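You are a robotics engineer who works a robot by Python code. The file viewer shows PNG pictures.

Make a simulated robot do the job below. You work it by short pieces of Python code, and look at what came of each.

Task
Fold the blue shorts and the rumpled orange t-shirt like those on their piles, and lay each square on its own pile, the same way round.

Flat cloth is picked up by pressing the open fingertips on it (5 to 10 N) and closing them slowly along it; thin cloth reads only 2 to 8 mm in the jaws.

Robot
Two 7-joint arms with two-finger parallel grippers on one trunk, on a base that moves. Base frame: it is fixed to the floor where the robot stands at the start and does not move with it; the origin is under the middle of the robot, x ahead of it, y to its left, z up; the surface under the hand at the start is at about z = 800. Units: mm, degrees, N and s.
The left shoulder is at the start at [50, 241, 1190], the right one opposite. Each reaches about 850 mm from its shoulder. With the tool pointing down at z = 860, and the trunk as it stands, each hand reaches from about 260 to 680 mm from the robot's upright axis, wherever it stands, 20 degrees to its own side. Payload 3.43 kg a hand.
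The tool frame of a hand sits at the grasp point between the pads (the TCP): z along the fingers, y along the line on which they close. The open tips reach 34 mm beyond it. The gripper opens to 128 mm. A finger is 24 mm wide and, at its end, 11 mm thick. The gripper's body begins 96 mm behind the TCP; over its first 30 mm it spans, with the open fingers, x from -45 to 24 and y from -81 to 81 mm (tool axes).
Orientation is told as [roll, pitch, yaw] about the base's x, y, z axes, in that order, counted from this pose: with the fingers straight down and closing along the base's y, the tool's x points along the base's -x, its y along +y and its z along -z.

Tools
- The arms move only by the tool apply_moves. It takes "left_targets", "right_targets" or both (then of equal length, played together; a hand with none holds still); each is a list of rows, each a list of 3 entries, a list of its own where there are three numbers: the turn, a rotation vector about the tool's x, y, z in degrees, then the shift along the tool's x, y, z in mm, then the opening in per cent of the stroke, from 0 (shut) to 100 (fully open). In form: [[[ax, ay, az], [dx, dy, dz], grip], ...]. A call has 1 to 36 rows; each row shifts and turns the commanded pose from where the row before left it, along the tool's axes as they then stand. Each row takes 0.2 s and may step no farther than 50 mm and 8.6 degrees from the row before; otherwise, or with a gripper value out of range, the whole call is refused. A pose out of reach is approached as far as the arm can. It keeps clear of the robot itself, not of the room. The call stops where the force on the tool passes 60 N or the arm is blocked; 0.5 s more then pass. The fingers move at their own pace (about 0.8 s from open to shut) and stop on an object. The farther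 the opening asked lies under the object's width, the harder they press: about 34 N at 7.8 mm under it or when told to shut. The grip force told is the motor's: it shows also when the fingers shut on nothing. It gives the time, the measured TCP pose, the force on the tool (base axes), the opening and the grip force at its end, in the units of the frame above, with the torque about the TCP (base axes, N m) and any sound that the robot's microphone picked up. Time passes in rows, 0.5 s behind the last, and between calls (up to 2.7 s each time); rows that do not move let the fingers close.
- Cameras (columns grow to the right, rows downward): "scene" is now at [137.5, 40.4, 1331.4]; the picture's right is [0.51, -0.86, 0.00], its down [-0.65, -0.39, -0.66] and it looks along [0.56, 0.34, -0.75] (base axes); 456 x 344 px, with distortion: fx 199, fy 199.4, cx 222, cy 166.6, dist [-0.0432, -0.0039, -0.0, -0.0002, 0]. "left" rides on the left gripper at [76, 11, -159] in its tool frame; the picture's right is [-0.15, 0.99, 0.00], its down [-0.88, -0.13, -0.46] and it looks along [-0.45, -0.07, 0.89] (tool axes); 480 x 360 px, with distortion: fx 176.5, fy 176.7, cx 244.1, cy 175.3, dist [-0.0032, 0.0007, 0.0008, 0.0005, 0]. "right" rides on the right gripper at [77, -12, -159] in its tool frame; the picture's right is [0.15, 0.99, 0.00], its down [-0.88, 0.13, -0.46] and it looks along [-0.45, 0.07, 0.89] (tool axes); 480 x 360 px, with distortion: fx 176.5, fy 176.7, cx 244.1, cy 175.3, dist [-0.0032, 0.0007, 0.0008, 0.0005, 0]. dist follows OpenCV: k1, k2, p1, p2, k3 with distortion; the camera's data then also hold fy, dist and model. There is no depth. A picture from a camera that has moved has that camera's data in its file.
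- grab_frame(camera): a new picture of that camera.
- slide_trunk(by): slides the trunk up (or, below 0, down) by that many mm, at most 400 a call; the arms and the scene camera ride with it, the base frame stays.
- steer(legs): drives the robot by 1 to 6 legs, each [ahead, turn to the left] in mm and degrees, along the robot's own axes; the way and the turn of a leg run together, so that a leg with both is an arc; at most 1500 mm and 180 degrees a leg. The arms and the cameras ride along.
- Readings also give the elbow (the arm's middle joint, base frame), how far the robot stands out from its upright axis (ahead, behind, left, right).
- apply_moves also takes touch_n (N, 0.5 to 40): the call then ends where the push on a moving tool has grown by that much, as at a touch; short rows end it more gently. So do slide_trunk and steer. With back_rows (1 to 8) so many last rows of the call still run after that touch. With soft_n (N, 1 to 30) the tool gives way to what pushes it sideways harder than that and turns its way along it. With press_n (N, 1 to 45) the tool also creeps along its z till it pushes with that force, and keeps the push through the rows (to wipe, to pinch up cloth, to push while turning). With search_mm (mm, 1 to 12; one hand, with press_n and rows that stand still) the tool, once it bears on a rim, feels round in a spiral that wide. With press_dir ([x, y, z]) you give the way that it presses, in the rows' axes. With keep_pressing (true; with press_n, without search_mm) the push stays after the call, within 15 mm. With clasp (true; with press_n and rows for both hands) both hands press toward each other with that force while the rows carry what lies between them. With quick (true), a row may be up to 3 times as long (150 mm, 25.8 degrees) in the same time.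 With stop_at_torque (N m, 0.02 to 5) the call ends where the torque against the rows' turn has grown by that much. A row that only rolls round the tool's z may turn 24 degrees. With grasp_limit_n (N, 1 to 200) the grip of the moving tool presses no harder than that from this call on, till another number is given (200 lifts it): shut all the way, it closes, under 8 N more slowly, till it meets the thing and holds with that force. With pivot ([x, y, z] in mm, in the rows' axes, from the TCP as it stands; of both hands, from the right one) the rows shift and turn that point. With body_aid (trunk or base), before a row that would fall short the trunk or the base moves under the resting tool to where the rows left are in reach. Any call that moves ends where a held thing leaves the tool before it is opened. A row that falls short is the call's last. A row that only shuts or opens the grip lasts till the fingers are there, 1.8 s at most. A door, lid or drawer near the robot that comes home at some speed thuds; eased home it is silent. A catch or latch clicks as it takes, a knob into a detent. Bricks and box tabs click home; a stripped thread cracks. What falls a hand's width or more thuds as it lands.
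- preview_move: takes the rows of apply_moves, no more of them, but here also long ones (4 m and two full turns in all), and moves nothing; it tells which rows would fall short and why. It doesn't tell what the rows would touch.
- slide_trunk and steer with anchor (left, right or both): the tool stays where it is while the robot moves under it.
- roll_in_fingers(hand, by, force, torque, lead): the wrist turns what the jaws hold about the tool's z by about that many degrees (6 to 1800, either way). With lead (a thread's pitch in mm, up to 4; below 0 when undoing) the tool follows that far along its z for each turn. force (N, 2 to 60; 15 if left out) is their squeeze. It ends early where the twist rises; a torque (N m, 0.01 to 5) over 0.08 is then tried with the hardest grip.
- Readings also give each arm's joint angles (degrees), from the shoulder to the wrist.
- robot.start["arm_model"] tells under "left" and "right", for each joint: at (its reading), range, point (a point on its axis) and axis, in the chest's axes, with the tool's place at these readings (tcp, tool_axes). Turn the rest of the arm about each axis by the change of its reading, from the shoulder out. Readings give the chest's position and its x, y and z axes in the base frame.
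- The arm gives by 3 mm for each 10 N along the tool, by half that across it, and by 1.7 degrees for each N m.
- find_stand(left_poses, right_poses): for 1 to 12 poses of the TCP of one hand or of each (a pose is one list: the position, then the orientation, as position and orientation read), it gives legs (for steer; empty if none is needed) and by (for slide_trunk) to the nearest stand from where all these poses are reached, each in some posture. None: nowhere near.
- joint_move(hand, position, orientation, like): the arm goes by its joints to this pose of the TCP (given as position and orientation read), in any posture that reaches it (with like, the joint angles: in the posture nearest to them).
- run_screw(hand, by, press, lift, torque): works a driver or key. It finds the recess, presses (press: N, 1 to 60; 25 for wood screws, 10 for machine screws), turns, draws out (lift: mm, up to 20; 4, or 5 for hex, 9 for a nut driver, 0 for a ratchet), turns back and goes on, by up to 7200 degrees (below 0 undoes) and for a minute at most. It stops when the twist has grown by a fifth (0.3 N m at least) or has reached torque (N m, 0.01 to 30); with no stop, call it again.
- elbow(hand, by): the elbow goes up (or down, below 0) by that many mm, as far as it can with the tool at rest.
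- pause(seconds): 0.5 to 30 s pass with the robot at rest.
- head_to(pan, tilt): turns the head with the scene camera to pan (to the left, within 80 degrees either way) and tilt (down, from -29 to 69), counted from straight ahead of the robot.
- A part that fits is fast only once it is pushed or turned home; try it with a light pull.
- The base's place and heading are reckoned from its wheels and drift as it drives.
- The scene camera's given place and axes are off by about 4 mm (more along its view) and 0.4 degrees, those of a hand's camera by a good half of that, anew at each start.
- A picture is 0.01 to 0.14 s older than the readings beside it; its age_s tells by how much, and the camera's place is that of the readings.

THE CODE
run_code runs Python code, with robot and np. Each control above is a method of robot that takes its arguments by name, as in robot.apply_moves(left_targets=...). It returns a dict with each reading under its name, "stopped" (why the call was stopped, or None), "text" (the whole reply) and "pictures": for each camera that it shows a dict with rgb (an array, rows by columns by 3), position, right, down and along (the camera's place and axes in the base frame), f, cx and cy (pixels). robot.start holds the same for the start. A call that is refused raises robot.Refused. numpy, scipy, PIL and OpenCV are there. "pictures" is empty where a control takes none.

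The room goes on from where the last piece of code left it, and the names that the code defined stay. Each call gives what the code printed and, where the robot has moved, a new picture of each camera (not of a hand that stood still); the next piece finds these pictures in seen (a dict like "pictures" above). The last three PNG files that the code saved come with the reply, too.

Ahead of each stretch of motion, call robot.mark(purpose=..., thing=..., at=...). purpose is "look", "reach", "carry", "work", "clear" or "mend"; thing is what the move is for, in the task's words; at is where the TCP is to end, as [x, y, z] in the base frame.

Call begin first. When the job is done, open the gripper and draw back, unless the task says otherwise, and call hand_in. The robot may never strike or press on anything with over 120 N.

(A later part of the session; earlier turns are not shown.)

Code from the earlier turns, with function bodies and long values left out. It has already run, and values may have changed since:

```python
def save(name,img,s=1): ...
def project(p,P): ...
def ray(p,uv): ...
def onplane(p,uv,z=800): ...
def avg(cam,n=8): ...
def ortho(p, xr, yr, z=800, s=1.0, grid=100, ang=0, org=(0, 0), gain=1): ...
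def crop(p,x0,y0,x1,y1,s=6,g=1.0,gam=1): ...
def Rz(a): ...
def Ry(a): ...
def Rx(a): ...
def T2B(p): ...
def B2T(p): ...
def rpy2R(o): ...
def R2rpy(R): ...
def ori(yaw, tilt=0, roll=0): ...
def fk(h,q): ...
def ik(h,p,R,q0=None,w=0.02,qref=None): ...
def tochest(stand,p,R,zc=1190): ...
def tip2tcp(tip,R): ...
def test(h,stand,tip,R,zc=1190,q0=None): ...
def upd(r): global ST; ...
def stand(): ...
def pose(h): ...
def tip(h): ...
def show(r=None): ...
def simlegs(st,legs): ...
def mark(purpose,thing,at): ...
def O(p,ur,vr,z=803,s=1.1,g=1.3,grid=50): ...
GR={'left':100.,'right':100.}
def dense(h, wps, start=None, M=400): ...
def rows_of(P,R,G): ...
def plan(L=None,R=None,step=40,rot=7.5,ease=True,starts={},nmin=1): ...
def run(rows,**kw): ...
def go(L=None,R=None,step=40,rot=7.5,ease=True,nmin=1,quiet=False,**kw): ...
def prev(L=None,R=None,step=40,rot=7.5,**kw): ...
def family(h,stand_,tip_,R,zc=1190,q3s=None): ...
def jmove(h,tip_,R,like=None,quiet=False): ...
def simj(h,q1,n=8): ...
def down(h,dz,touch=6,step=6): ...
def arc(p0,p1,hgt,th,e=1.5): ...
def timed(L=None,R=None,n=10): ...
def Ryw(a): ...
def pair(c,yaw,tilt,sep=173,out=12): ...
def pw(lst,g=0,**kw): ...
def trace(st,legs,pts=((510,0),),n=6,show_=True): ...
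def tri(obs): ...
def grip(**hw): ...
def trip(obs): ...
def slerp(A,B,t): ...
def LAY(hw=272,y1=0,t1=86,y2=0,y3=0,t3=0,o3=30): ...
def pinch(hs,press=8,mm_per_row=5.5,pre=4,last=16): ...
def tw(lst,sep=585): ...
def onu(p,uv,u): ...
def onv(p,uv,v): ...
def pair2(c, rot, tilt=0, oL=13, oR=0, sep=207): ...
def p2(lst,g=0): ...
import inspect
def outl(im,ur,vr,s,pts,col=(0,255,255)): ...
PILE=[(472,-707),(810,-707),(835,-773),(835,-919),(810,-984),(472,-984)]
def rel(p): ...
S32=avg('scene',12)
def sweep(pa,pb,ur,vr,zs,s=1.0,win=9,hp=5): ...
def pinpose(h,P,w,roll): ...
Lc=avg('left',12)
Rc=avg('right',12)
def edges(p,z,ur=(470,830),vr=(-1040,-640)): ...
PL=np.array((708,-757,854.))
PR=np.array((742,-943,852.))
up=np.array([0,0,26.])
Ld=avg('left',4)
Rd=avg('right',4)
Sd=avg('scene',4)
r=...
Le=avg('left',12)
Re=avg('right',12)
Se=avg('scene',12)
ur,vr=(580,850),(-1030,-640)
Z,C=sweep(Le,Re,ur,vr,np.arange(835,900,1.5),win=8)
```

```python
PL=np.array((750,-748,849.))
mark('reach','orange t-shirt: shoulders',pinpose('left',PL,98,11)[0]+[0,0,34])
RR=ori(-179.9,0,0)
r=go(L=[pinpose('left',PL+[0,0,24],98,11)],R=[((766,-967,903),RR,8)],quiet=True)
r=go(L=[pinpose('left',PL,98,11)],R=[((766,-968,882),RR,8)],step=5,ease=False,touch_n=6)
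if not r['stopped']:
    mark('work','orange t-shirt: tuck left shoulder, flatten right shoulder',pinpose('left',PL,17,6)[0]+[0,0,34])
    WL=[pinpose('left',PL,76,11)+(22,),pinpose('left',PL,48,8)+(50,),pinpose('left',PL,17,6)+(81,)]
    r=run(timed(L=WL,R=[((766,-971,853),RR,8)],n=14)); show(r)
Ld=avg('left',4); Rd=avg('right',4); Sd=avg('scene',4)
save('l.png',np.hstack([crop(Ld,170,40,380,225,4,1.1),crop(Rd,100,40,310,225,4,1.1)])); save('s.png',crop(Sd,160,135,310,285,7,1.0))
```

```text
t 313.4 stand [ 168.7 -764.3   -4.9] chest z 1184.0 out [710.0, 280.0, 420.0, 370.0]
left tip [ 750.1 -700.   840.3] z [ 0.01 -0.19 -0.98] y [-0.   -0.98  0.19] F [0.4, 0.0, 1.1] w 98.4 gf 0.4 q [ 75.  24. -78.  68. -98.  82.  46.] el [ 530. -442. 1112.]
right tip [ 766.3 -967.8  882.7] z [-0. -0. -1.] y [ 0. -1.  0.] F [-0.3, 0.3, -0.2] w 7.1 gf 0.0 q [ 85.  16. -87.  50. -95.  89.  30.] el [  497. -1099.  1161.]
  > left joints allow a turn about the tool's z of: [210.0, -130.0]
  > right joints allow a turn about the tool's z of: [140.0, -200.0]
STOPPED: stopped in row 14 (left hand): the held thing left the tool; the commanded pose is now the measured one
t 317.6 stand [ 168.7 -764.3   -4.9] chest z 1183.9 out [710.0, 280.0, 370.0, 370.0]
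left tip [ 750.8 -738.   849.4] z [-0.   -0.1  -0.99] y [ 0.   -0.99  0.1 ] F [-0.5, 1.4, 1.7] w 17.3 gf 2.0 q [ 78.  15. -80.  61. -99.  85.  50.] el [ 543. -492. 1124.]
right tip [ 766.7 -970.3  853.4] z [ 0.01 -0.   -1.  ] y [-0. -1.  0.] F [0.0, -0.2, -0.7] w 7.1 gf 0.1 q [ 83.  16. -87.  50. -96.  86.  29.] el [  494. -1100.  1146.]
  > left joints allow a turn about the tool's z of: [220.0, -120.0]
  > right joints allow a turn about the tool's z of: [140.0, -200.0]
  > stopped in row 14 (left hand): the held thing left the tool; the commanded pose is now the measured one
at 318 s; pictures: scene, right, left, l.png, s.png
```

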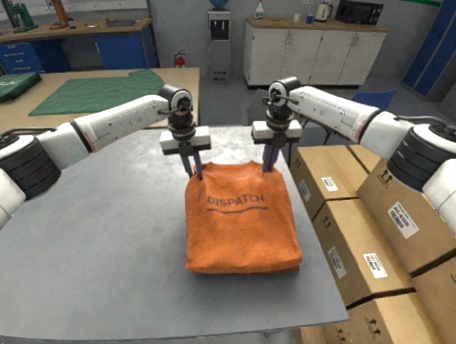

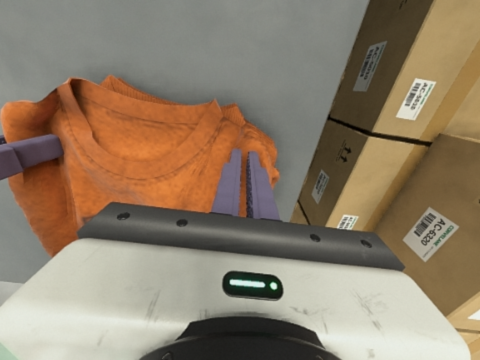

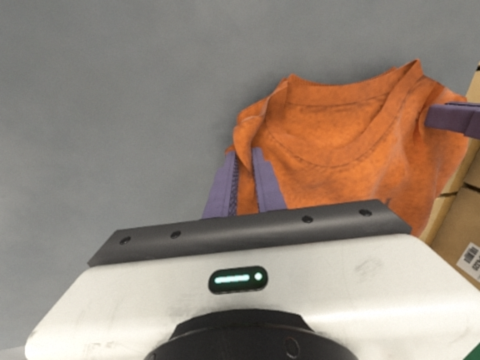

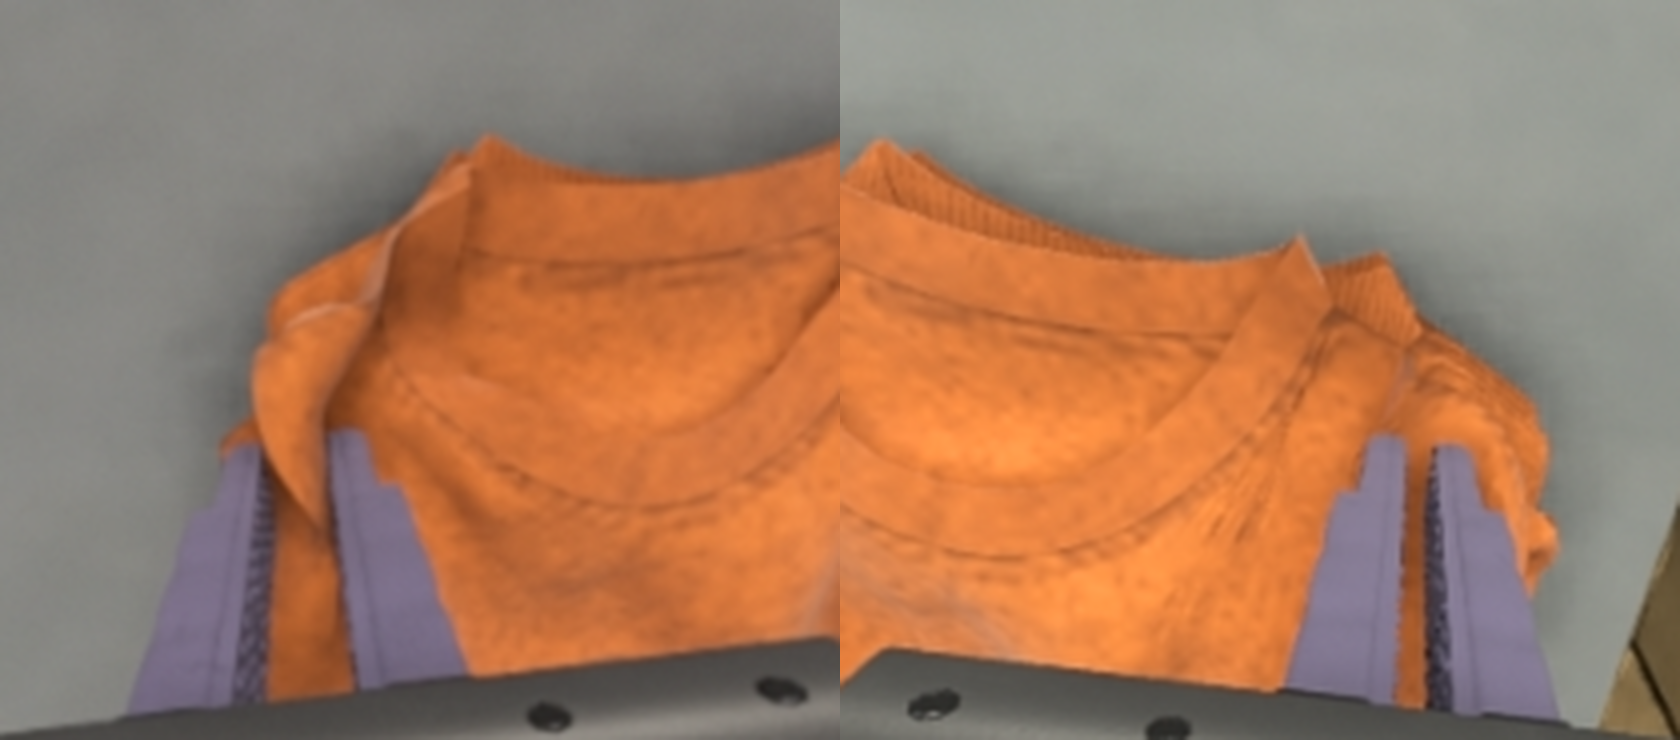

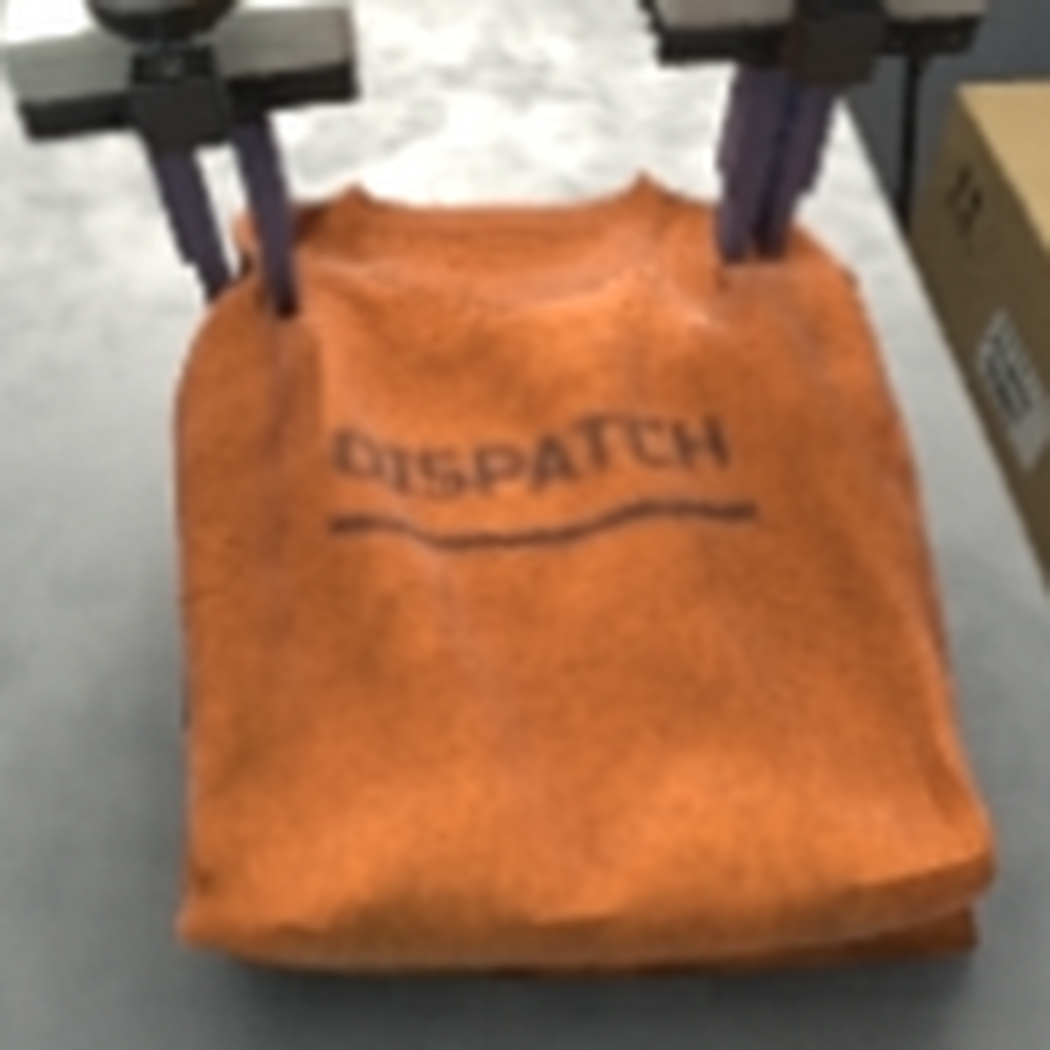

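```python
Ld=avg('left',8); Rd=avg('right',8); Sd=avg('scene',12)
ur,vr=(420,900),(-1080,-600)
save('o.png',np.hstack([outl(O(p,ur,vr,z=z,s=1.3,g=1.1),ur,vr,1.3,PILE) for p,z in ((Se,815),(Sd,815),(Sd,860))]))
ur,vr=(680,880),(-1040,-660)
save('o2.png',np.vstack([np.hstack([outl(O(p,ur,vr,z=828,s=2.2,g=1.1),ur,vr,2.2,PILE) for p in ps]) for ps in ((Le,Re),(Ld,Rd))]))
save('s.png',np.vstack([crop(p,170,235,315,290,8,1.5) for p in (S32,Se,Sd)]))
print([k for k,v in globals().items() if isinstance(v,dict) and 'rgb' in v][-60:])
```

```text
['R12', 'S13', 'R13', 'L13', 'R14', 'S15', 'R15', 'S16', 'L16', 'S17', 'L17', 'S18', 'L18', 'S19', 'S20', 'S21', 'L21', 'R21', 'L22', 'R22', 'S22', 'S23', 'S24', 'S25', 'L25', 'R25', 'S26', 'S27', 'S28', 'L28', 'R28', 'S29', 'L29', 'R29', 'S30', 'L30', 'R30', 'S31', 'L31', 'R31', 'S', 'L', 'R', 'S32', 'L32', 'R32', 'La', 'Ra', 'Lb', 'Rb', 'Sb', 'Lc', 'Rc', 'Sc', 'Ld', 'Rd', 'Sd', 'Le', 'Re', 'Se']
at 318 s; pictures: o.png, o2.png, s.png
```

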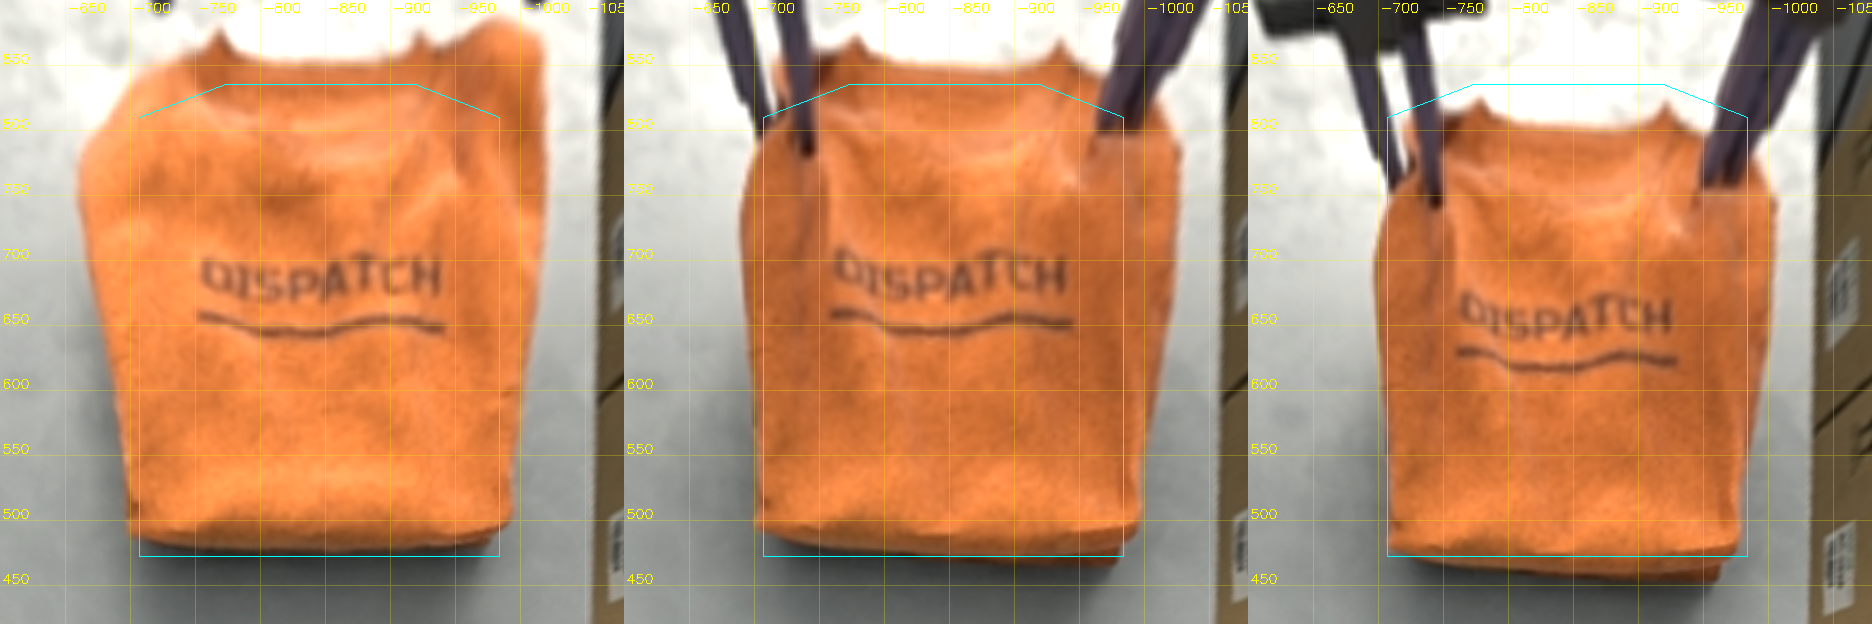

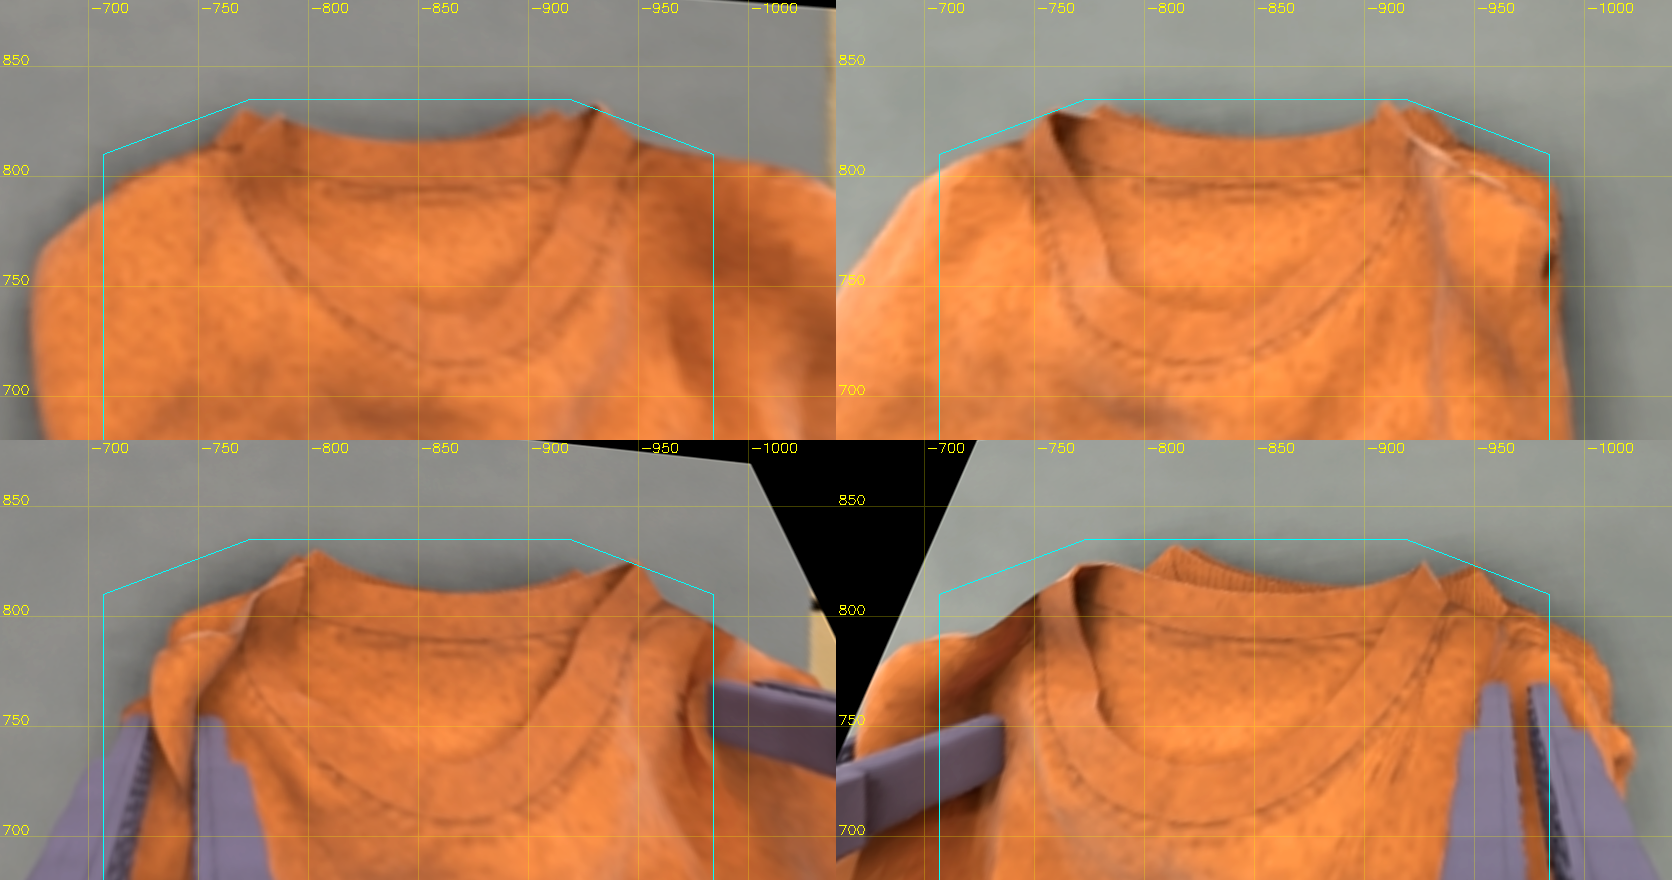

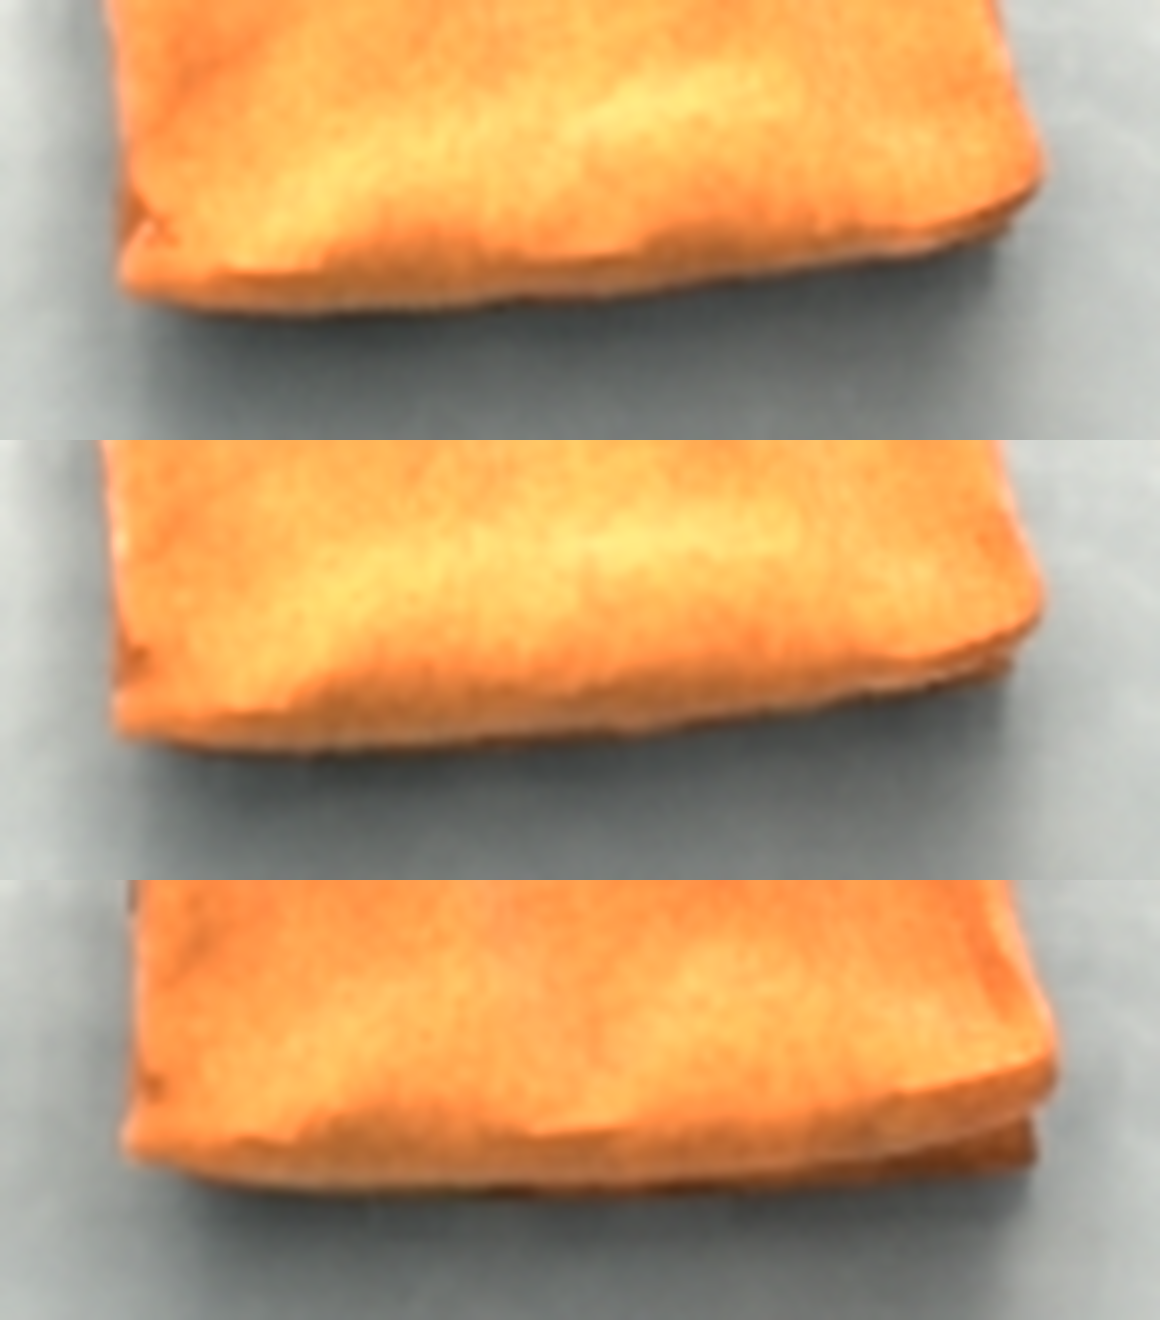

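```python
tl,tr=tip('left'),tip('right'); Rl=pose('left')[1]; Rr=pose('right')[1]
GR['left']=17/1.28; GR['right']=8/1.28
mark('mend','orange t-shirt: line up with its shifted pile',tl+[0,-17,42])
r=run(timed(L=[(tl+[0,0,7],Rl,13,1),(tl+[0,-17,8],Rl,13,4)],R=[(tr+[0,0,0],Rr,8,1),(tr+[-2,-17,1],Rr,8,4)],n=6)); show(r)
Lf=avg('left',6); Rf=avg('right',6); Sf=avg('scene',8)
ur,vr=(680,880),(-1060,-680)
save('o2.png',np.vstack([np.hstack([outl(O(p,ur,vr,z=828,s=2.2,g=1.1),ur,vr,2.2,PILE) for p in ps]) for ps in ((Ld,Rd),(Lf,Rf))]))
save('s.png',np.hstack([crop(p,160,135,315,285,6,1.0) for p in (Sd,Sf)]))
```

```text
t 319.2 stand [ 168.7 -764.3   -4.9] chest z 1184.0 out [710.0, 280.0, 360.0, 380.0]
left tip [ 751.3 -754.8  857.1] z [-0.   -0.1  -0.99] y [ 0.   -0.99  0.1 ] F [1.5, 0.4, 0.1] w 14.5 gf 6.7 q [ 79.  12. -80.  58. -99.  86.  50.] el [ 546. -508. 1128.]
right tip [ 765.2 -987.4  854.4] z [ 0.01  0.   -1.  ] y [-0. -1. -0.] F [-0.6, -0.2, -1.1] w 7.1 gf 0.1 q [ 83.  18. -87.  51. -96.  86.  28.] el [  491. -1112.  1147.]
  > left joints allow a turn about the tool's z of: [220.0, -120.0]
  > right joints allow a turn about the tool's z of: [140.0, -200.0]
at 320 s; pictures: scene, right, left, o2.png, s.png
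```

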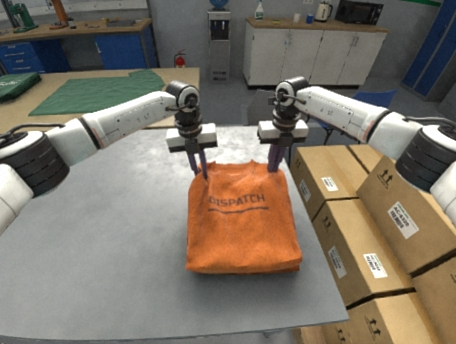

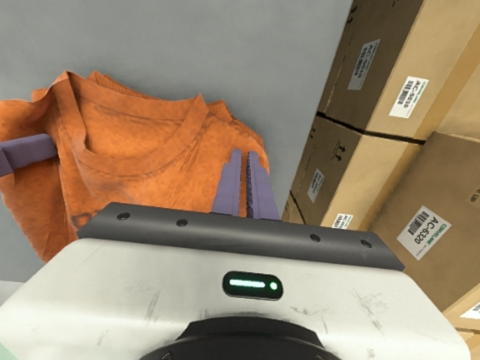

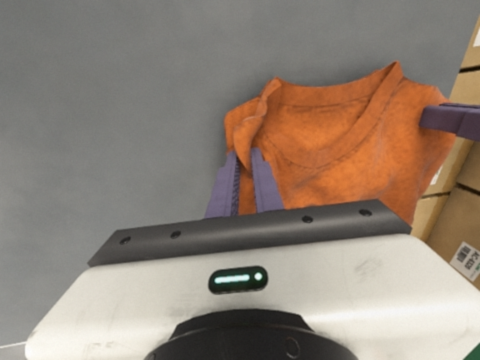

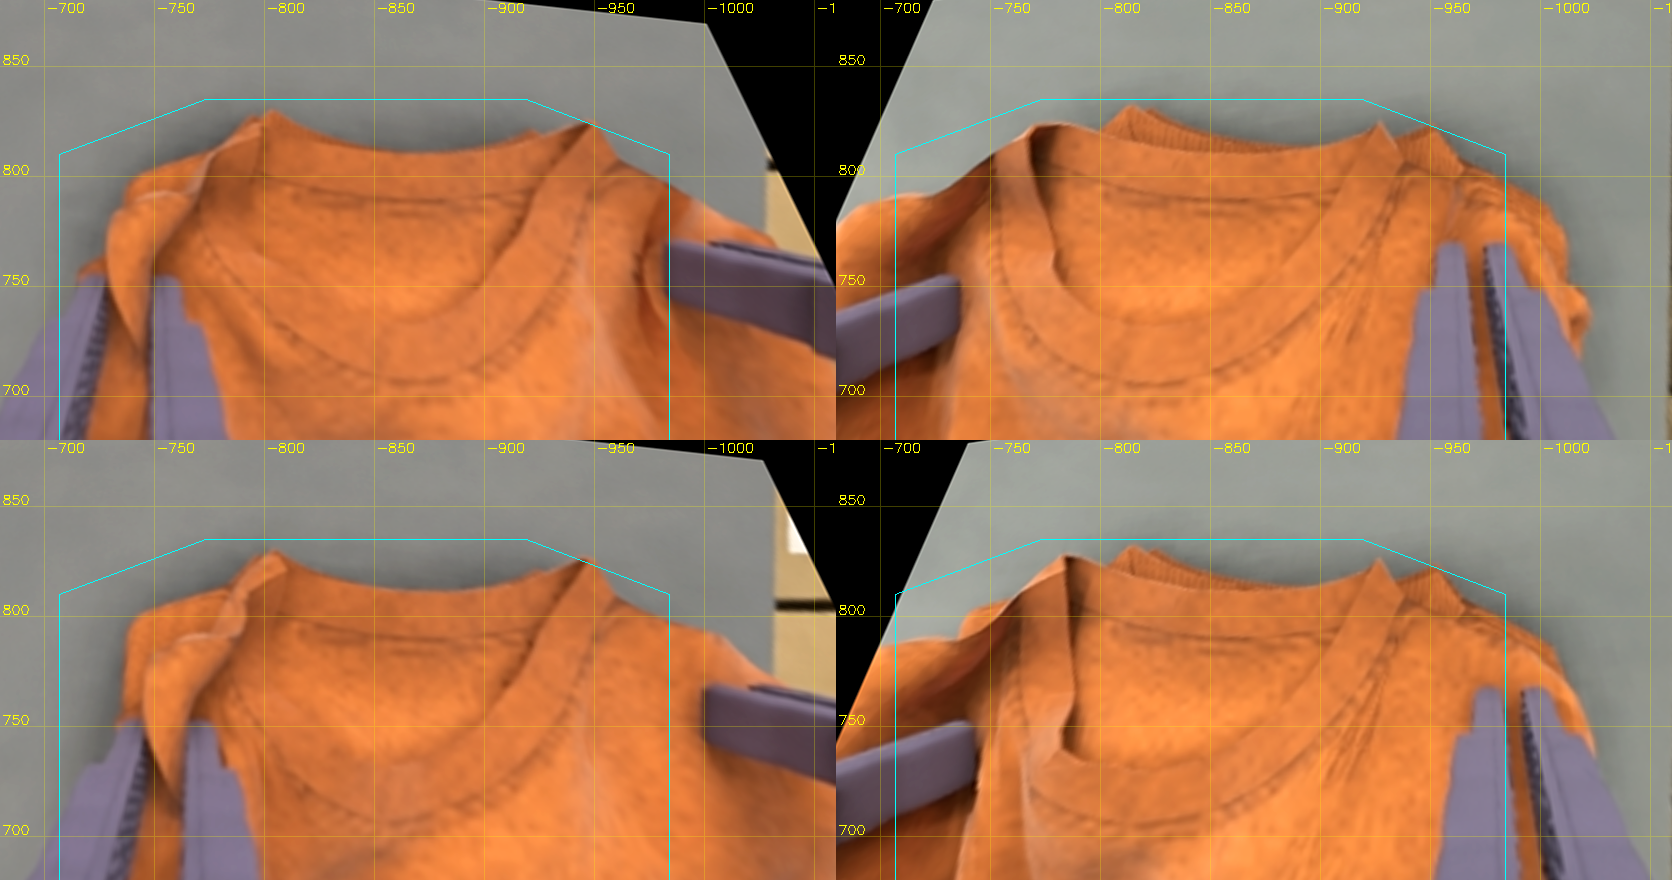

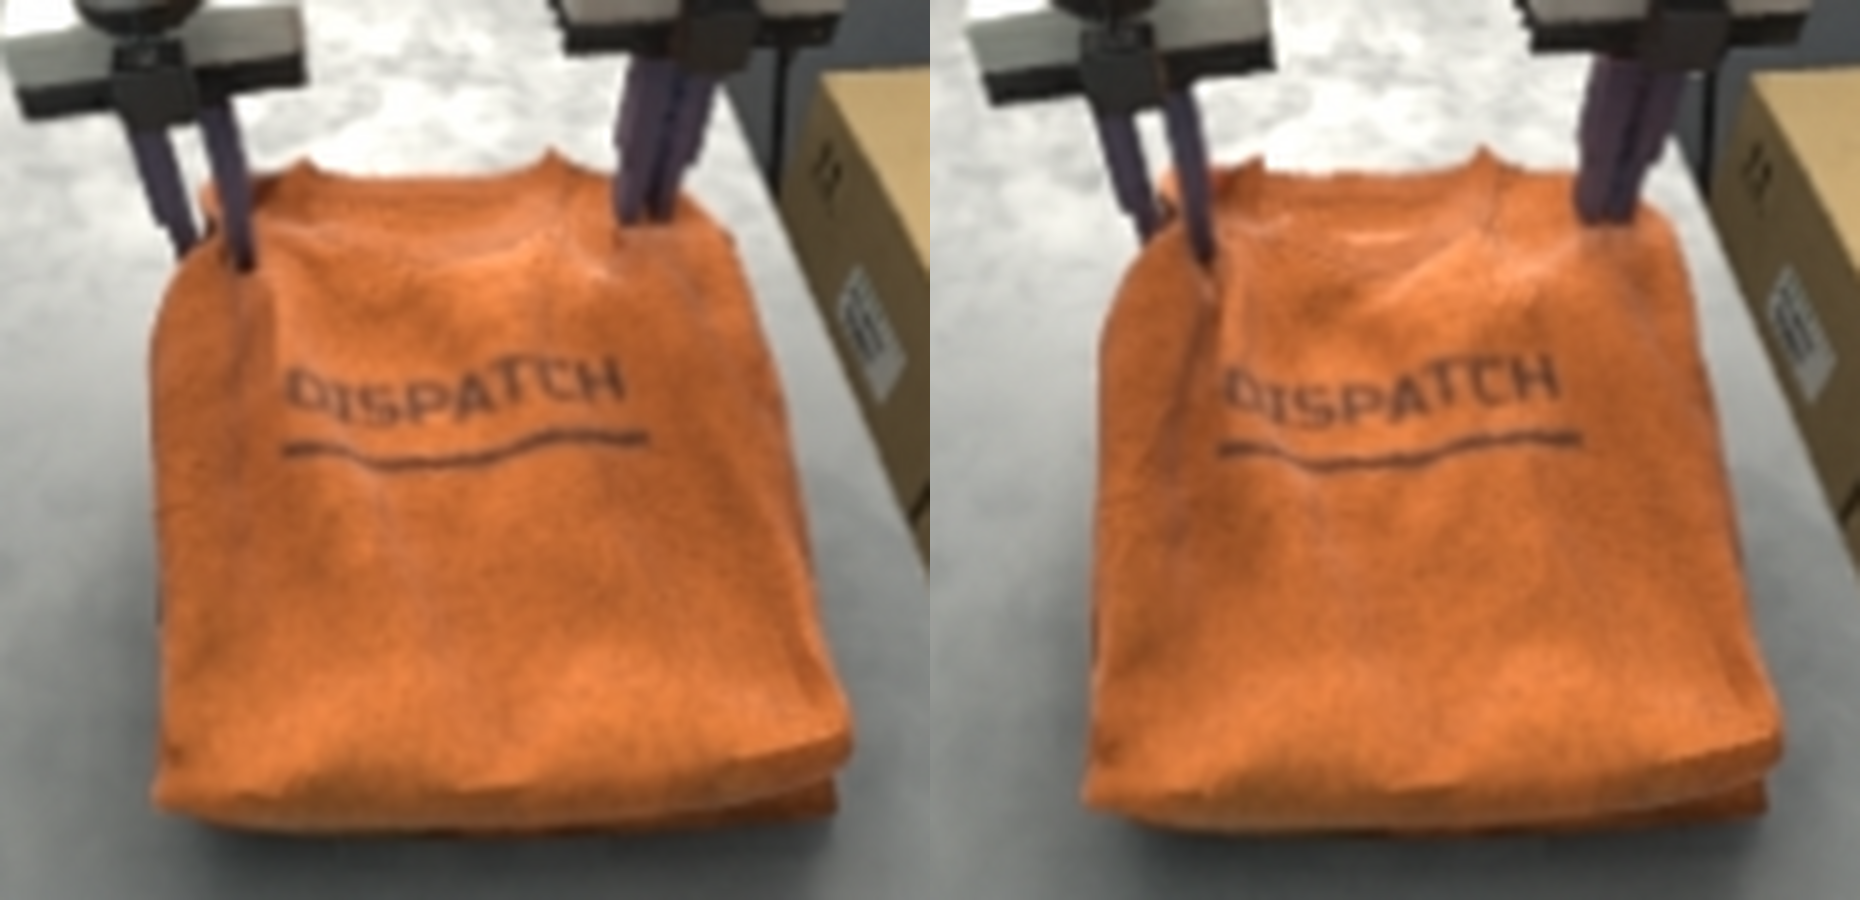

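```python
tl,tr=tip('left'),tip('right')
r=run(timed(L=[(tl+[0,0,-5],Rl,13)],n=1))
PL=np.array((751,-763,853.))
mark('clear','orange t-shirt',(715,-700,999))
r=go(L=[pinpose('left',PL+[0,-4,8],32,6)+(1,),pinpose('left',PL+[0,-9,38],54,8)+(2,),((715,-700,965),ori(179.9,0,12),110,3.2)],
     R=[(tr+[0,0,12],Rr,8,1),(tr+[0,-2,45],Rr,20,2),((715,-1015,965),ori(-179.9,0,-12),110,3.2)],step=18)
Lg=avg('left',12); Rg=avg('right',12); Sg=avg('scene',12)
save('l.png',np.hstack([crop(Lg,195,30,415,220,4,1.1),crop(Rg,70,30,290,220,4,1.1)])); save('s.png',crop(Sg,160,135,315,285,7,1.0))
def mv(pts,a=-4.8,c=(472,-740),d=(0,-2)):
    return [tuple((Rz(a)@np.array([u-c[0],v-c[1],0]))[:2]+c+np.array(d)) for u,v in pts]
PILE2=mv([(470,-711),(803,-711),(830,-775),(830,-920),(803,-985),(470,-985)])
print(np.round(PILE2))
ur,vr=(420,900),(-1080,-600)
save('o.png',np.hstack([outl(O(p,ur,vr,z=850,s=1.3,g=1.1),ur,vr,1.3,PILE2) for p in (Sg,Lg,Rg)]))
print('L',{u:e and e[0] for u,e in edges(Lg,852).items()}); print('R',{u:e and e[1] for u,e in edges(Rg,852).items()})
ur,vr=(580,850),(-1040,-640)
Z,C=sweep(Lg,Rg,ur,vr,np.arange(835,900,1.5),win=8)
print('v    ',' '.join('%7d'%v for v in range(-690,-1030,-20)))
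for u in range(790,590,-20):
    print(u,' ',' '.join('%4d/%2d'%(Z[int(ur[1]-u),int(vr[1]-v)],C[int(ur[1]-u),int(vr[1]-v)]*99) for v in range(-690,-1030,-20)))
```

```text
t 323.4 stand [ 168.7 -764.3   -4.9] chest z 1184.0 out [670.0, 280.0, 450.0, 480.0]
left tip [ 715.1 -699.8  963. ] z [ 0.   -0.21 -0.98] y [-0.   -0.98  0.21] F [-0.3, -0.7, -0.4] w 110.0 gf 0.1 q [ 84.  30. -73.  81. -91.  93.  56.] el [ 529. -416. 1161.]
right tip [  714.9 -1014.8   964.8] z [ 0.    0.21 -0.98] y [ 0.   -0.98 -0.21] F [-0.1, -0.2, -1.5] w 110.3 gf 0.2 q [ 88.  36. -78.  71. -85.  94.  30.] el [  446. -1199.  1180.]
  > left joints allow a turn about the tool's z of: [220.0, -110.0]
  > right joints allow a turn about the tool's z of: [140.0, -200.0]
[[  472.  -713.]
 [  804.  -741.]
 [  826.  -807.]
 [  814.  -951.]
 [  781. -1014.]
 [  450.  -986.]]
L {790: -719, 760: -711, 730: -705, 700: -700, 670: -701, 640: -705, 610: -708, 580: -711, 550: -713, 520: -845, 490: None}
R {790: -999, 760: -1013, 730: -1016, 700: -1015, 670: -1013, 640: -1009, 610: -1005, 580: -999, 550: -994, 520: -919, 490: None}
v        -690    -710    -730    -750    -770    -790    -810    -830    -850    -870    -890    -910    -930    -950    -970    -990   -1010
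790    871/44  854/78  857/52  863/68  859/41  842/39  839/55  838/69  839/43  838/67  838/55  845/65  844/79  844/71  853/75  851/80  851/44
770    871/34  854/76  856/41  835/41  851/27  844/42  871/23  838/43  839/65  839/48  847/56  848/49  850/33  845/54  863/48  863/47  898/49
750    856/66  854/74  871/57  871/48  863/28  853/44  863/46  859/59  850/70  851/72  854/48  854/53  850/48  848/33  866/49  866/76  896/73
730    859/70  857/64  899/33  869/57  860/46  866/70  865/73  859/71  857/58  860/50  860/59  863/45  860/22  862/29  871/79  871/73  896/66
710    859/71  860/63  878/57  878/33  869/60  865/74  863/45  857/67  857/69  865/54  866/72  866/50  895/26  862/37  872/55  869/50  898/68
690    862/61  862/55  875/34  860/57  869/63  863/57  842/37  851/61  856/64  868/58  869/43  880/40  868/50  869/56  874/63  877/51  838/77
670    865/84  865/56  875/44  869/49  869/74  856/58  838/43  886/28  851/48  868/31  878/34  899/37  862/43  874/38  875/52  874/46  868/31
650    866/82  868/57  875/48  865/40  868/70  866/56  853/41  835/23  841/23  857/24  844/11  869/55  859/76  845/41  875/64  872/58  869/50
630    868/72  869/63  877/51  863/60  865/73  866/78  853/47  880/ 6  842/ 7  892/10  847/20  869/72  859/88  863/42  874/48  872/49  860/35
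610    884/67  869/69  878/40  865/62  863/68  868/70  868/48  892/10  842/10  839/ 3  860/23  863/61  857/75  859/43  874/52  874/43  863/32
at 323 s; pictures: scene, right, left, l.png, s.png, o.png
```

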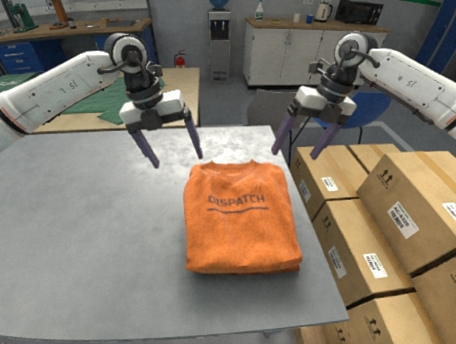

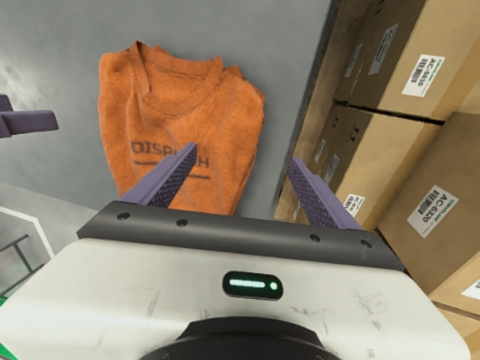

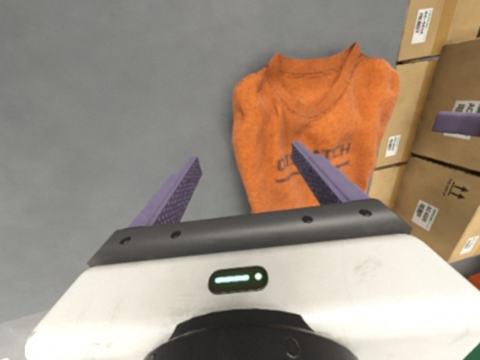

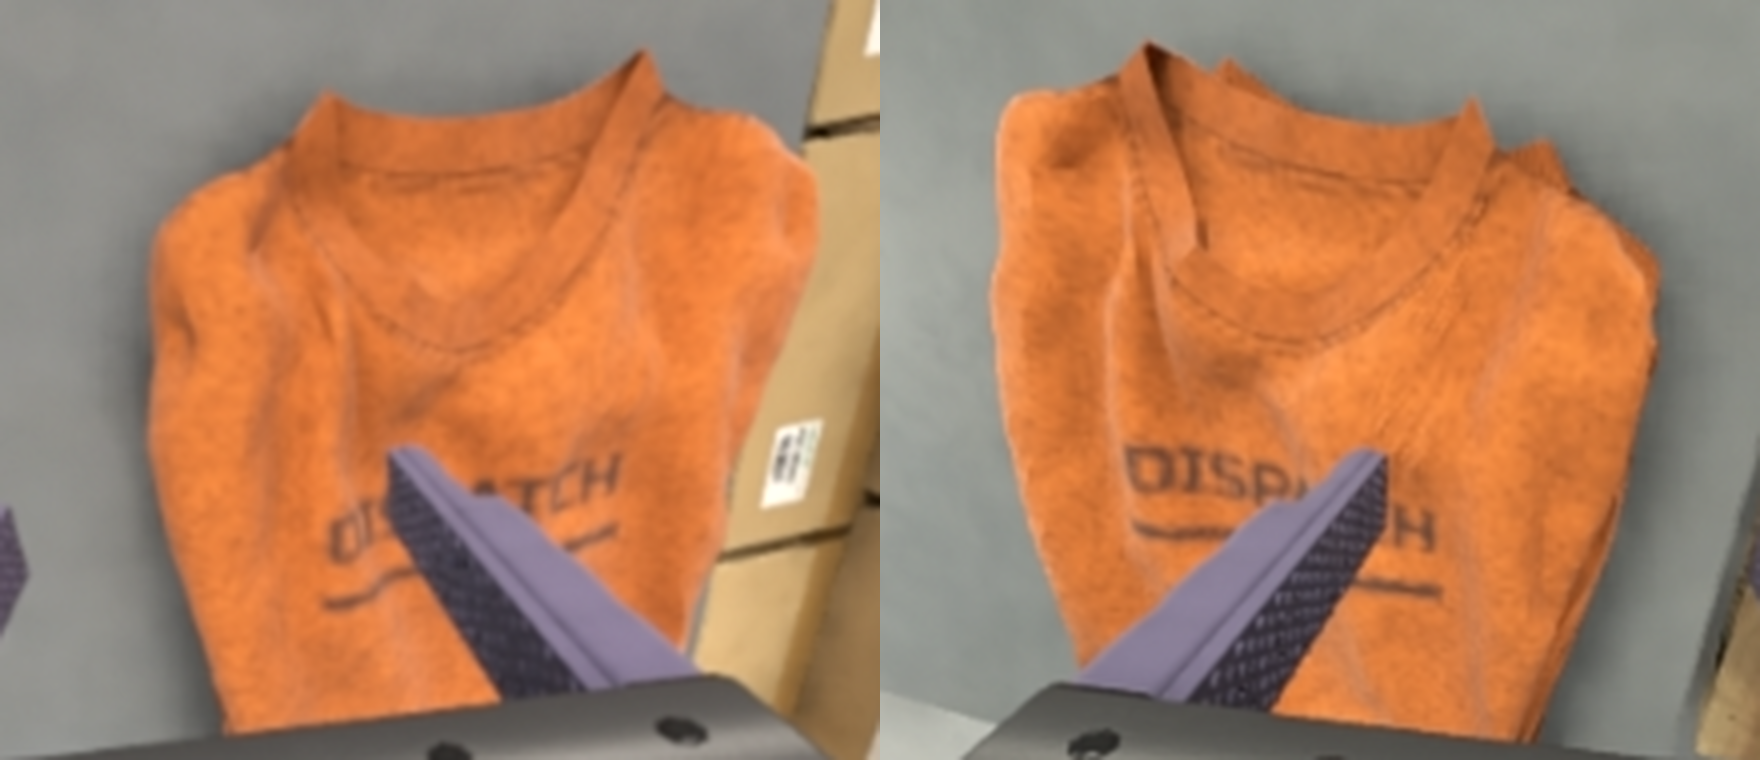

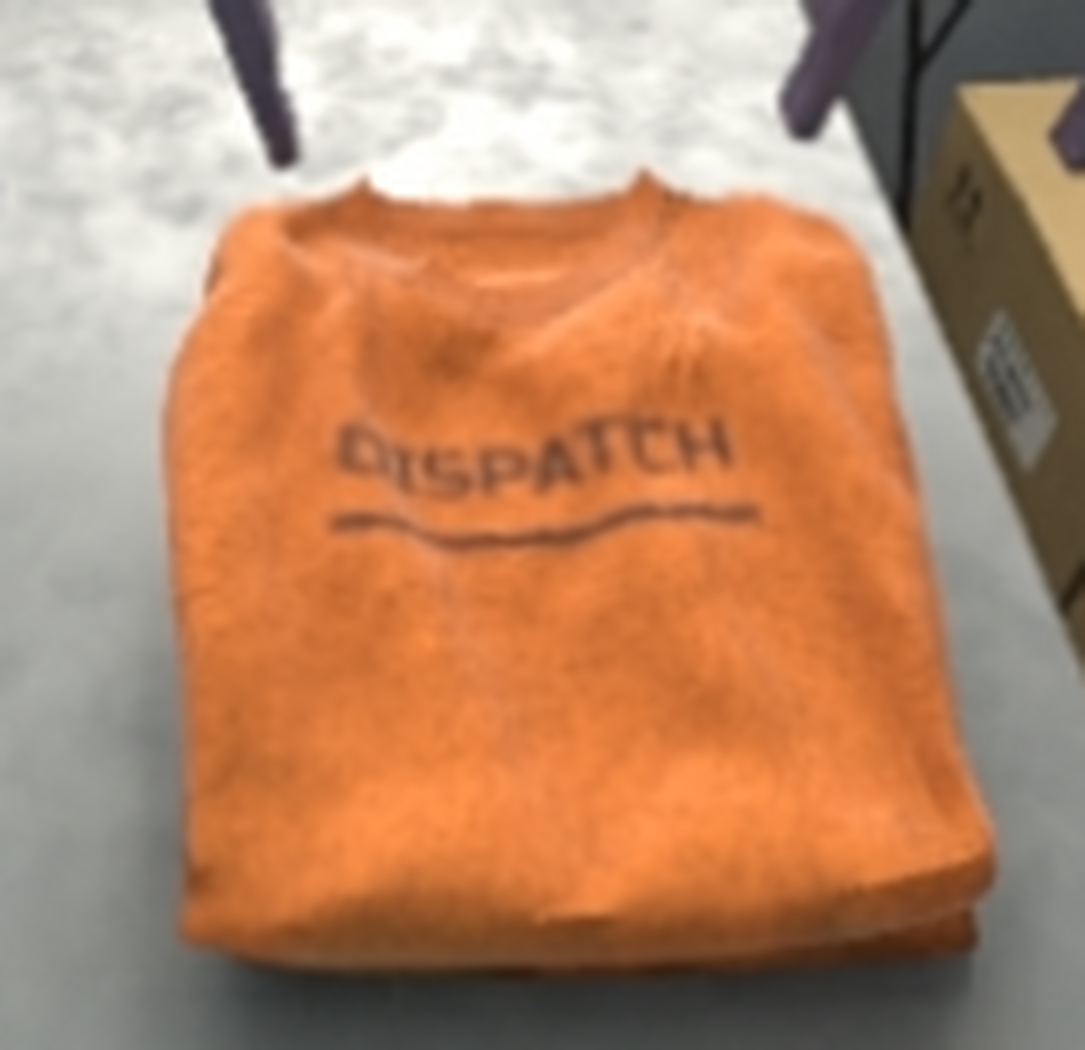

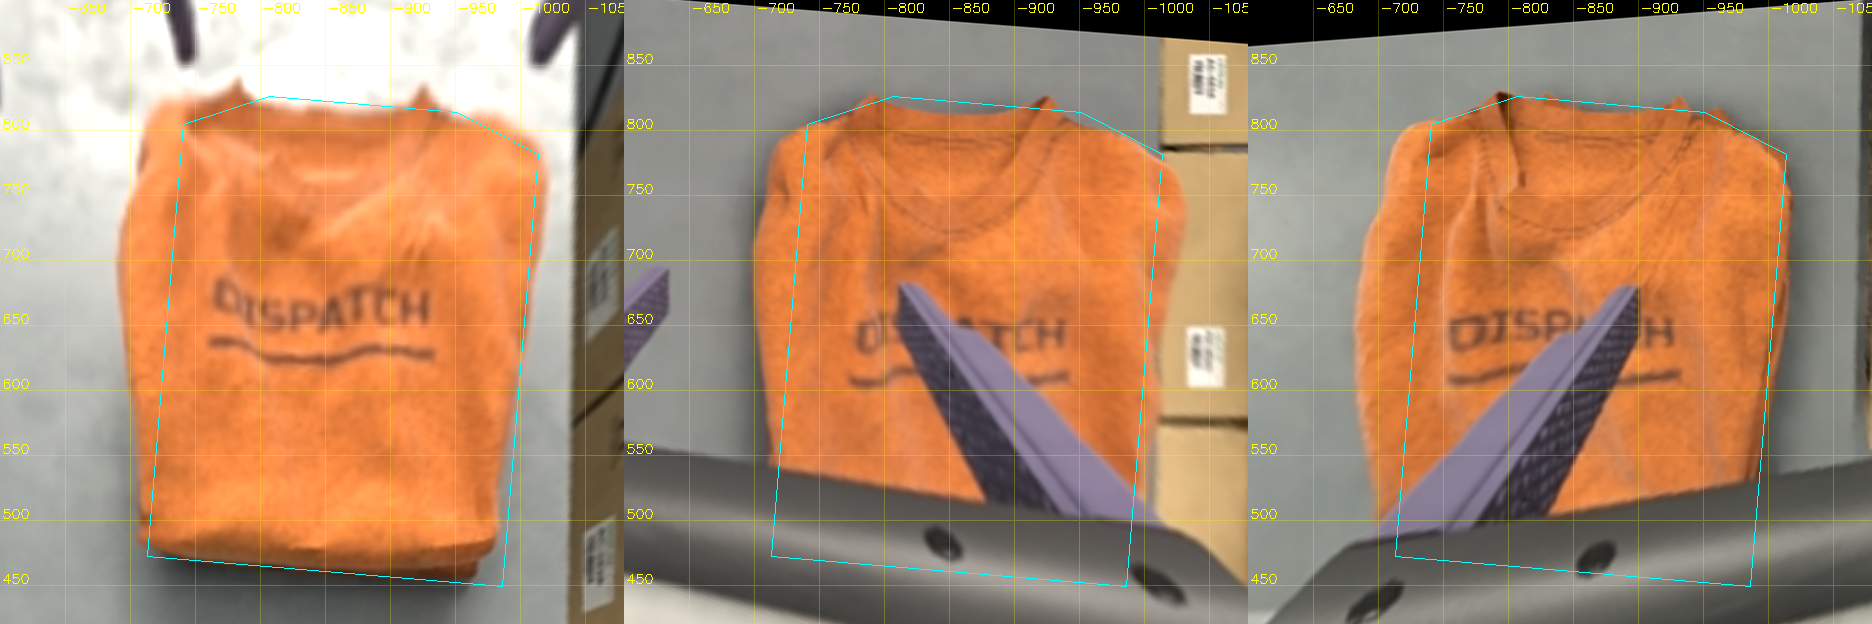

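```python
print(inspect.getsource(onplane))
Rg=avg('right',16)
def OP(p,px,z):
    c=B2T(p['position']); d=B2T(ray(p,[px])[0]); return (c+d*(z-c[2])/d[2]).round(1)
for z in (815,825):
    print('pile collar now',OP(Rg,(157,44.5),z),OP(Rg,(237,65),z),' before',OP(Re,(148,45),z),OP(Re,(228,58),z))
print('shirt collar',trip([(Lg,(195+328/4,30+92/4)),(Rg,(70+268/4,30+40/4))]),trip([(Lg,(195+645/4,30+48/4)),(Rg,(70+595/4,30+97/4))]))
print('pile near right corner',OP(Sg,(160+976/7,135+943/7),802),'before',OP(Se,(160+955/7,135+903/7),802))
print('shirt near corners',OP(Sg,(160+182/7,135+935/7),845),OP(Sg,(160+993/7,135+875/7),850))
save('r.png',crop(Rg,120,25,290,225,5,1.15))
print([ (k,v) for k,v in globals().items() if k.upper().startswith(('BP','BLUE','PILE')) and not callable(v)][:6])
```

```text
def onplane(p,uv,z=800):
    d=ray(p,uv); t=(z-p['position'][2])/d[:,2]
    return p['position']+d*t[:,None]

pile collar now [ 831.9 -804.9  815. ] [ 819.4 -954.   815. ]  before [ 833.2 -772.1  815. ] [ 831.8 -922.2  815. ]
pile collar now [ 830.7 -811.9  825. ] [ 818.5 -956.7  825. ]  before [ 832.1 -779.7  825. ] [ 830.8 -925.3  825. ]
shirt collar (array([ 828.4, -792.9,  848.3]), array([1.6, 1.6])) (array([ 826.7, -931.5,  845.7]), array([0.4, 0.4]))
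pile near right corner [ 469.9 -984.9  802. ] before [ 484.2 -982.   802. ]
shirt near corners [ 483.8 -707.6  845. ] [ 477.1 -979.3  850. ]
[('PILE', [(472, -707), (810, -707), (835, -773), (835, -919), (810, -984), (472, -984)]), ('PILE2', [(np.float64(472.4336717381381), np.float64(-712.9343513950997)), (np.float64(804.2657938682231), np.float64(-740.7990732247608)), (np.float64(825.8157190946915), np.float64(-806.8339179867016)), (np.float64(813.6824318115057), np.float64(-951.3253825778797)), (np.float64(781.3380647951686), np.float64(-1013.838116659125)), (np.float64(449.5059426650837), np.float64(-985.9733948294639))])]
at 323 s; pictures: r.png
```

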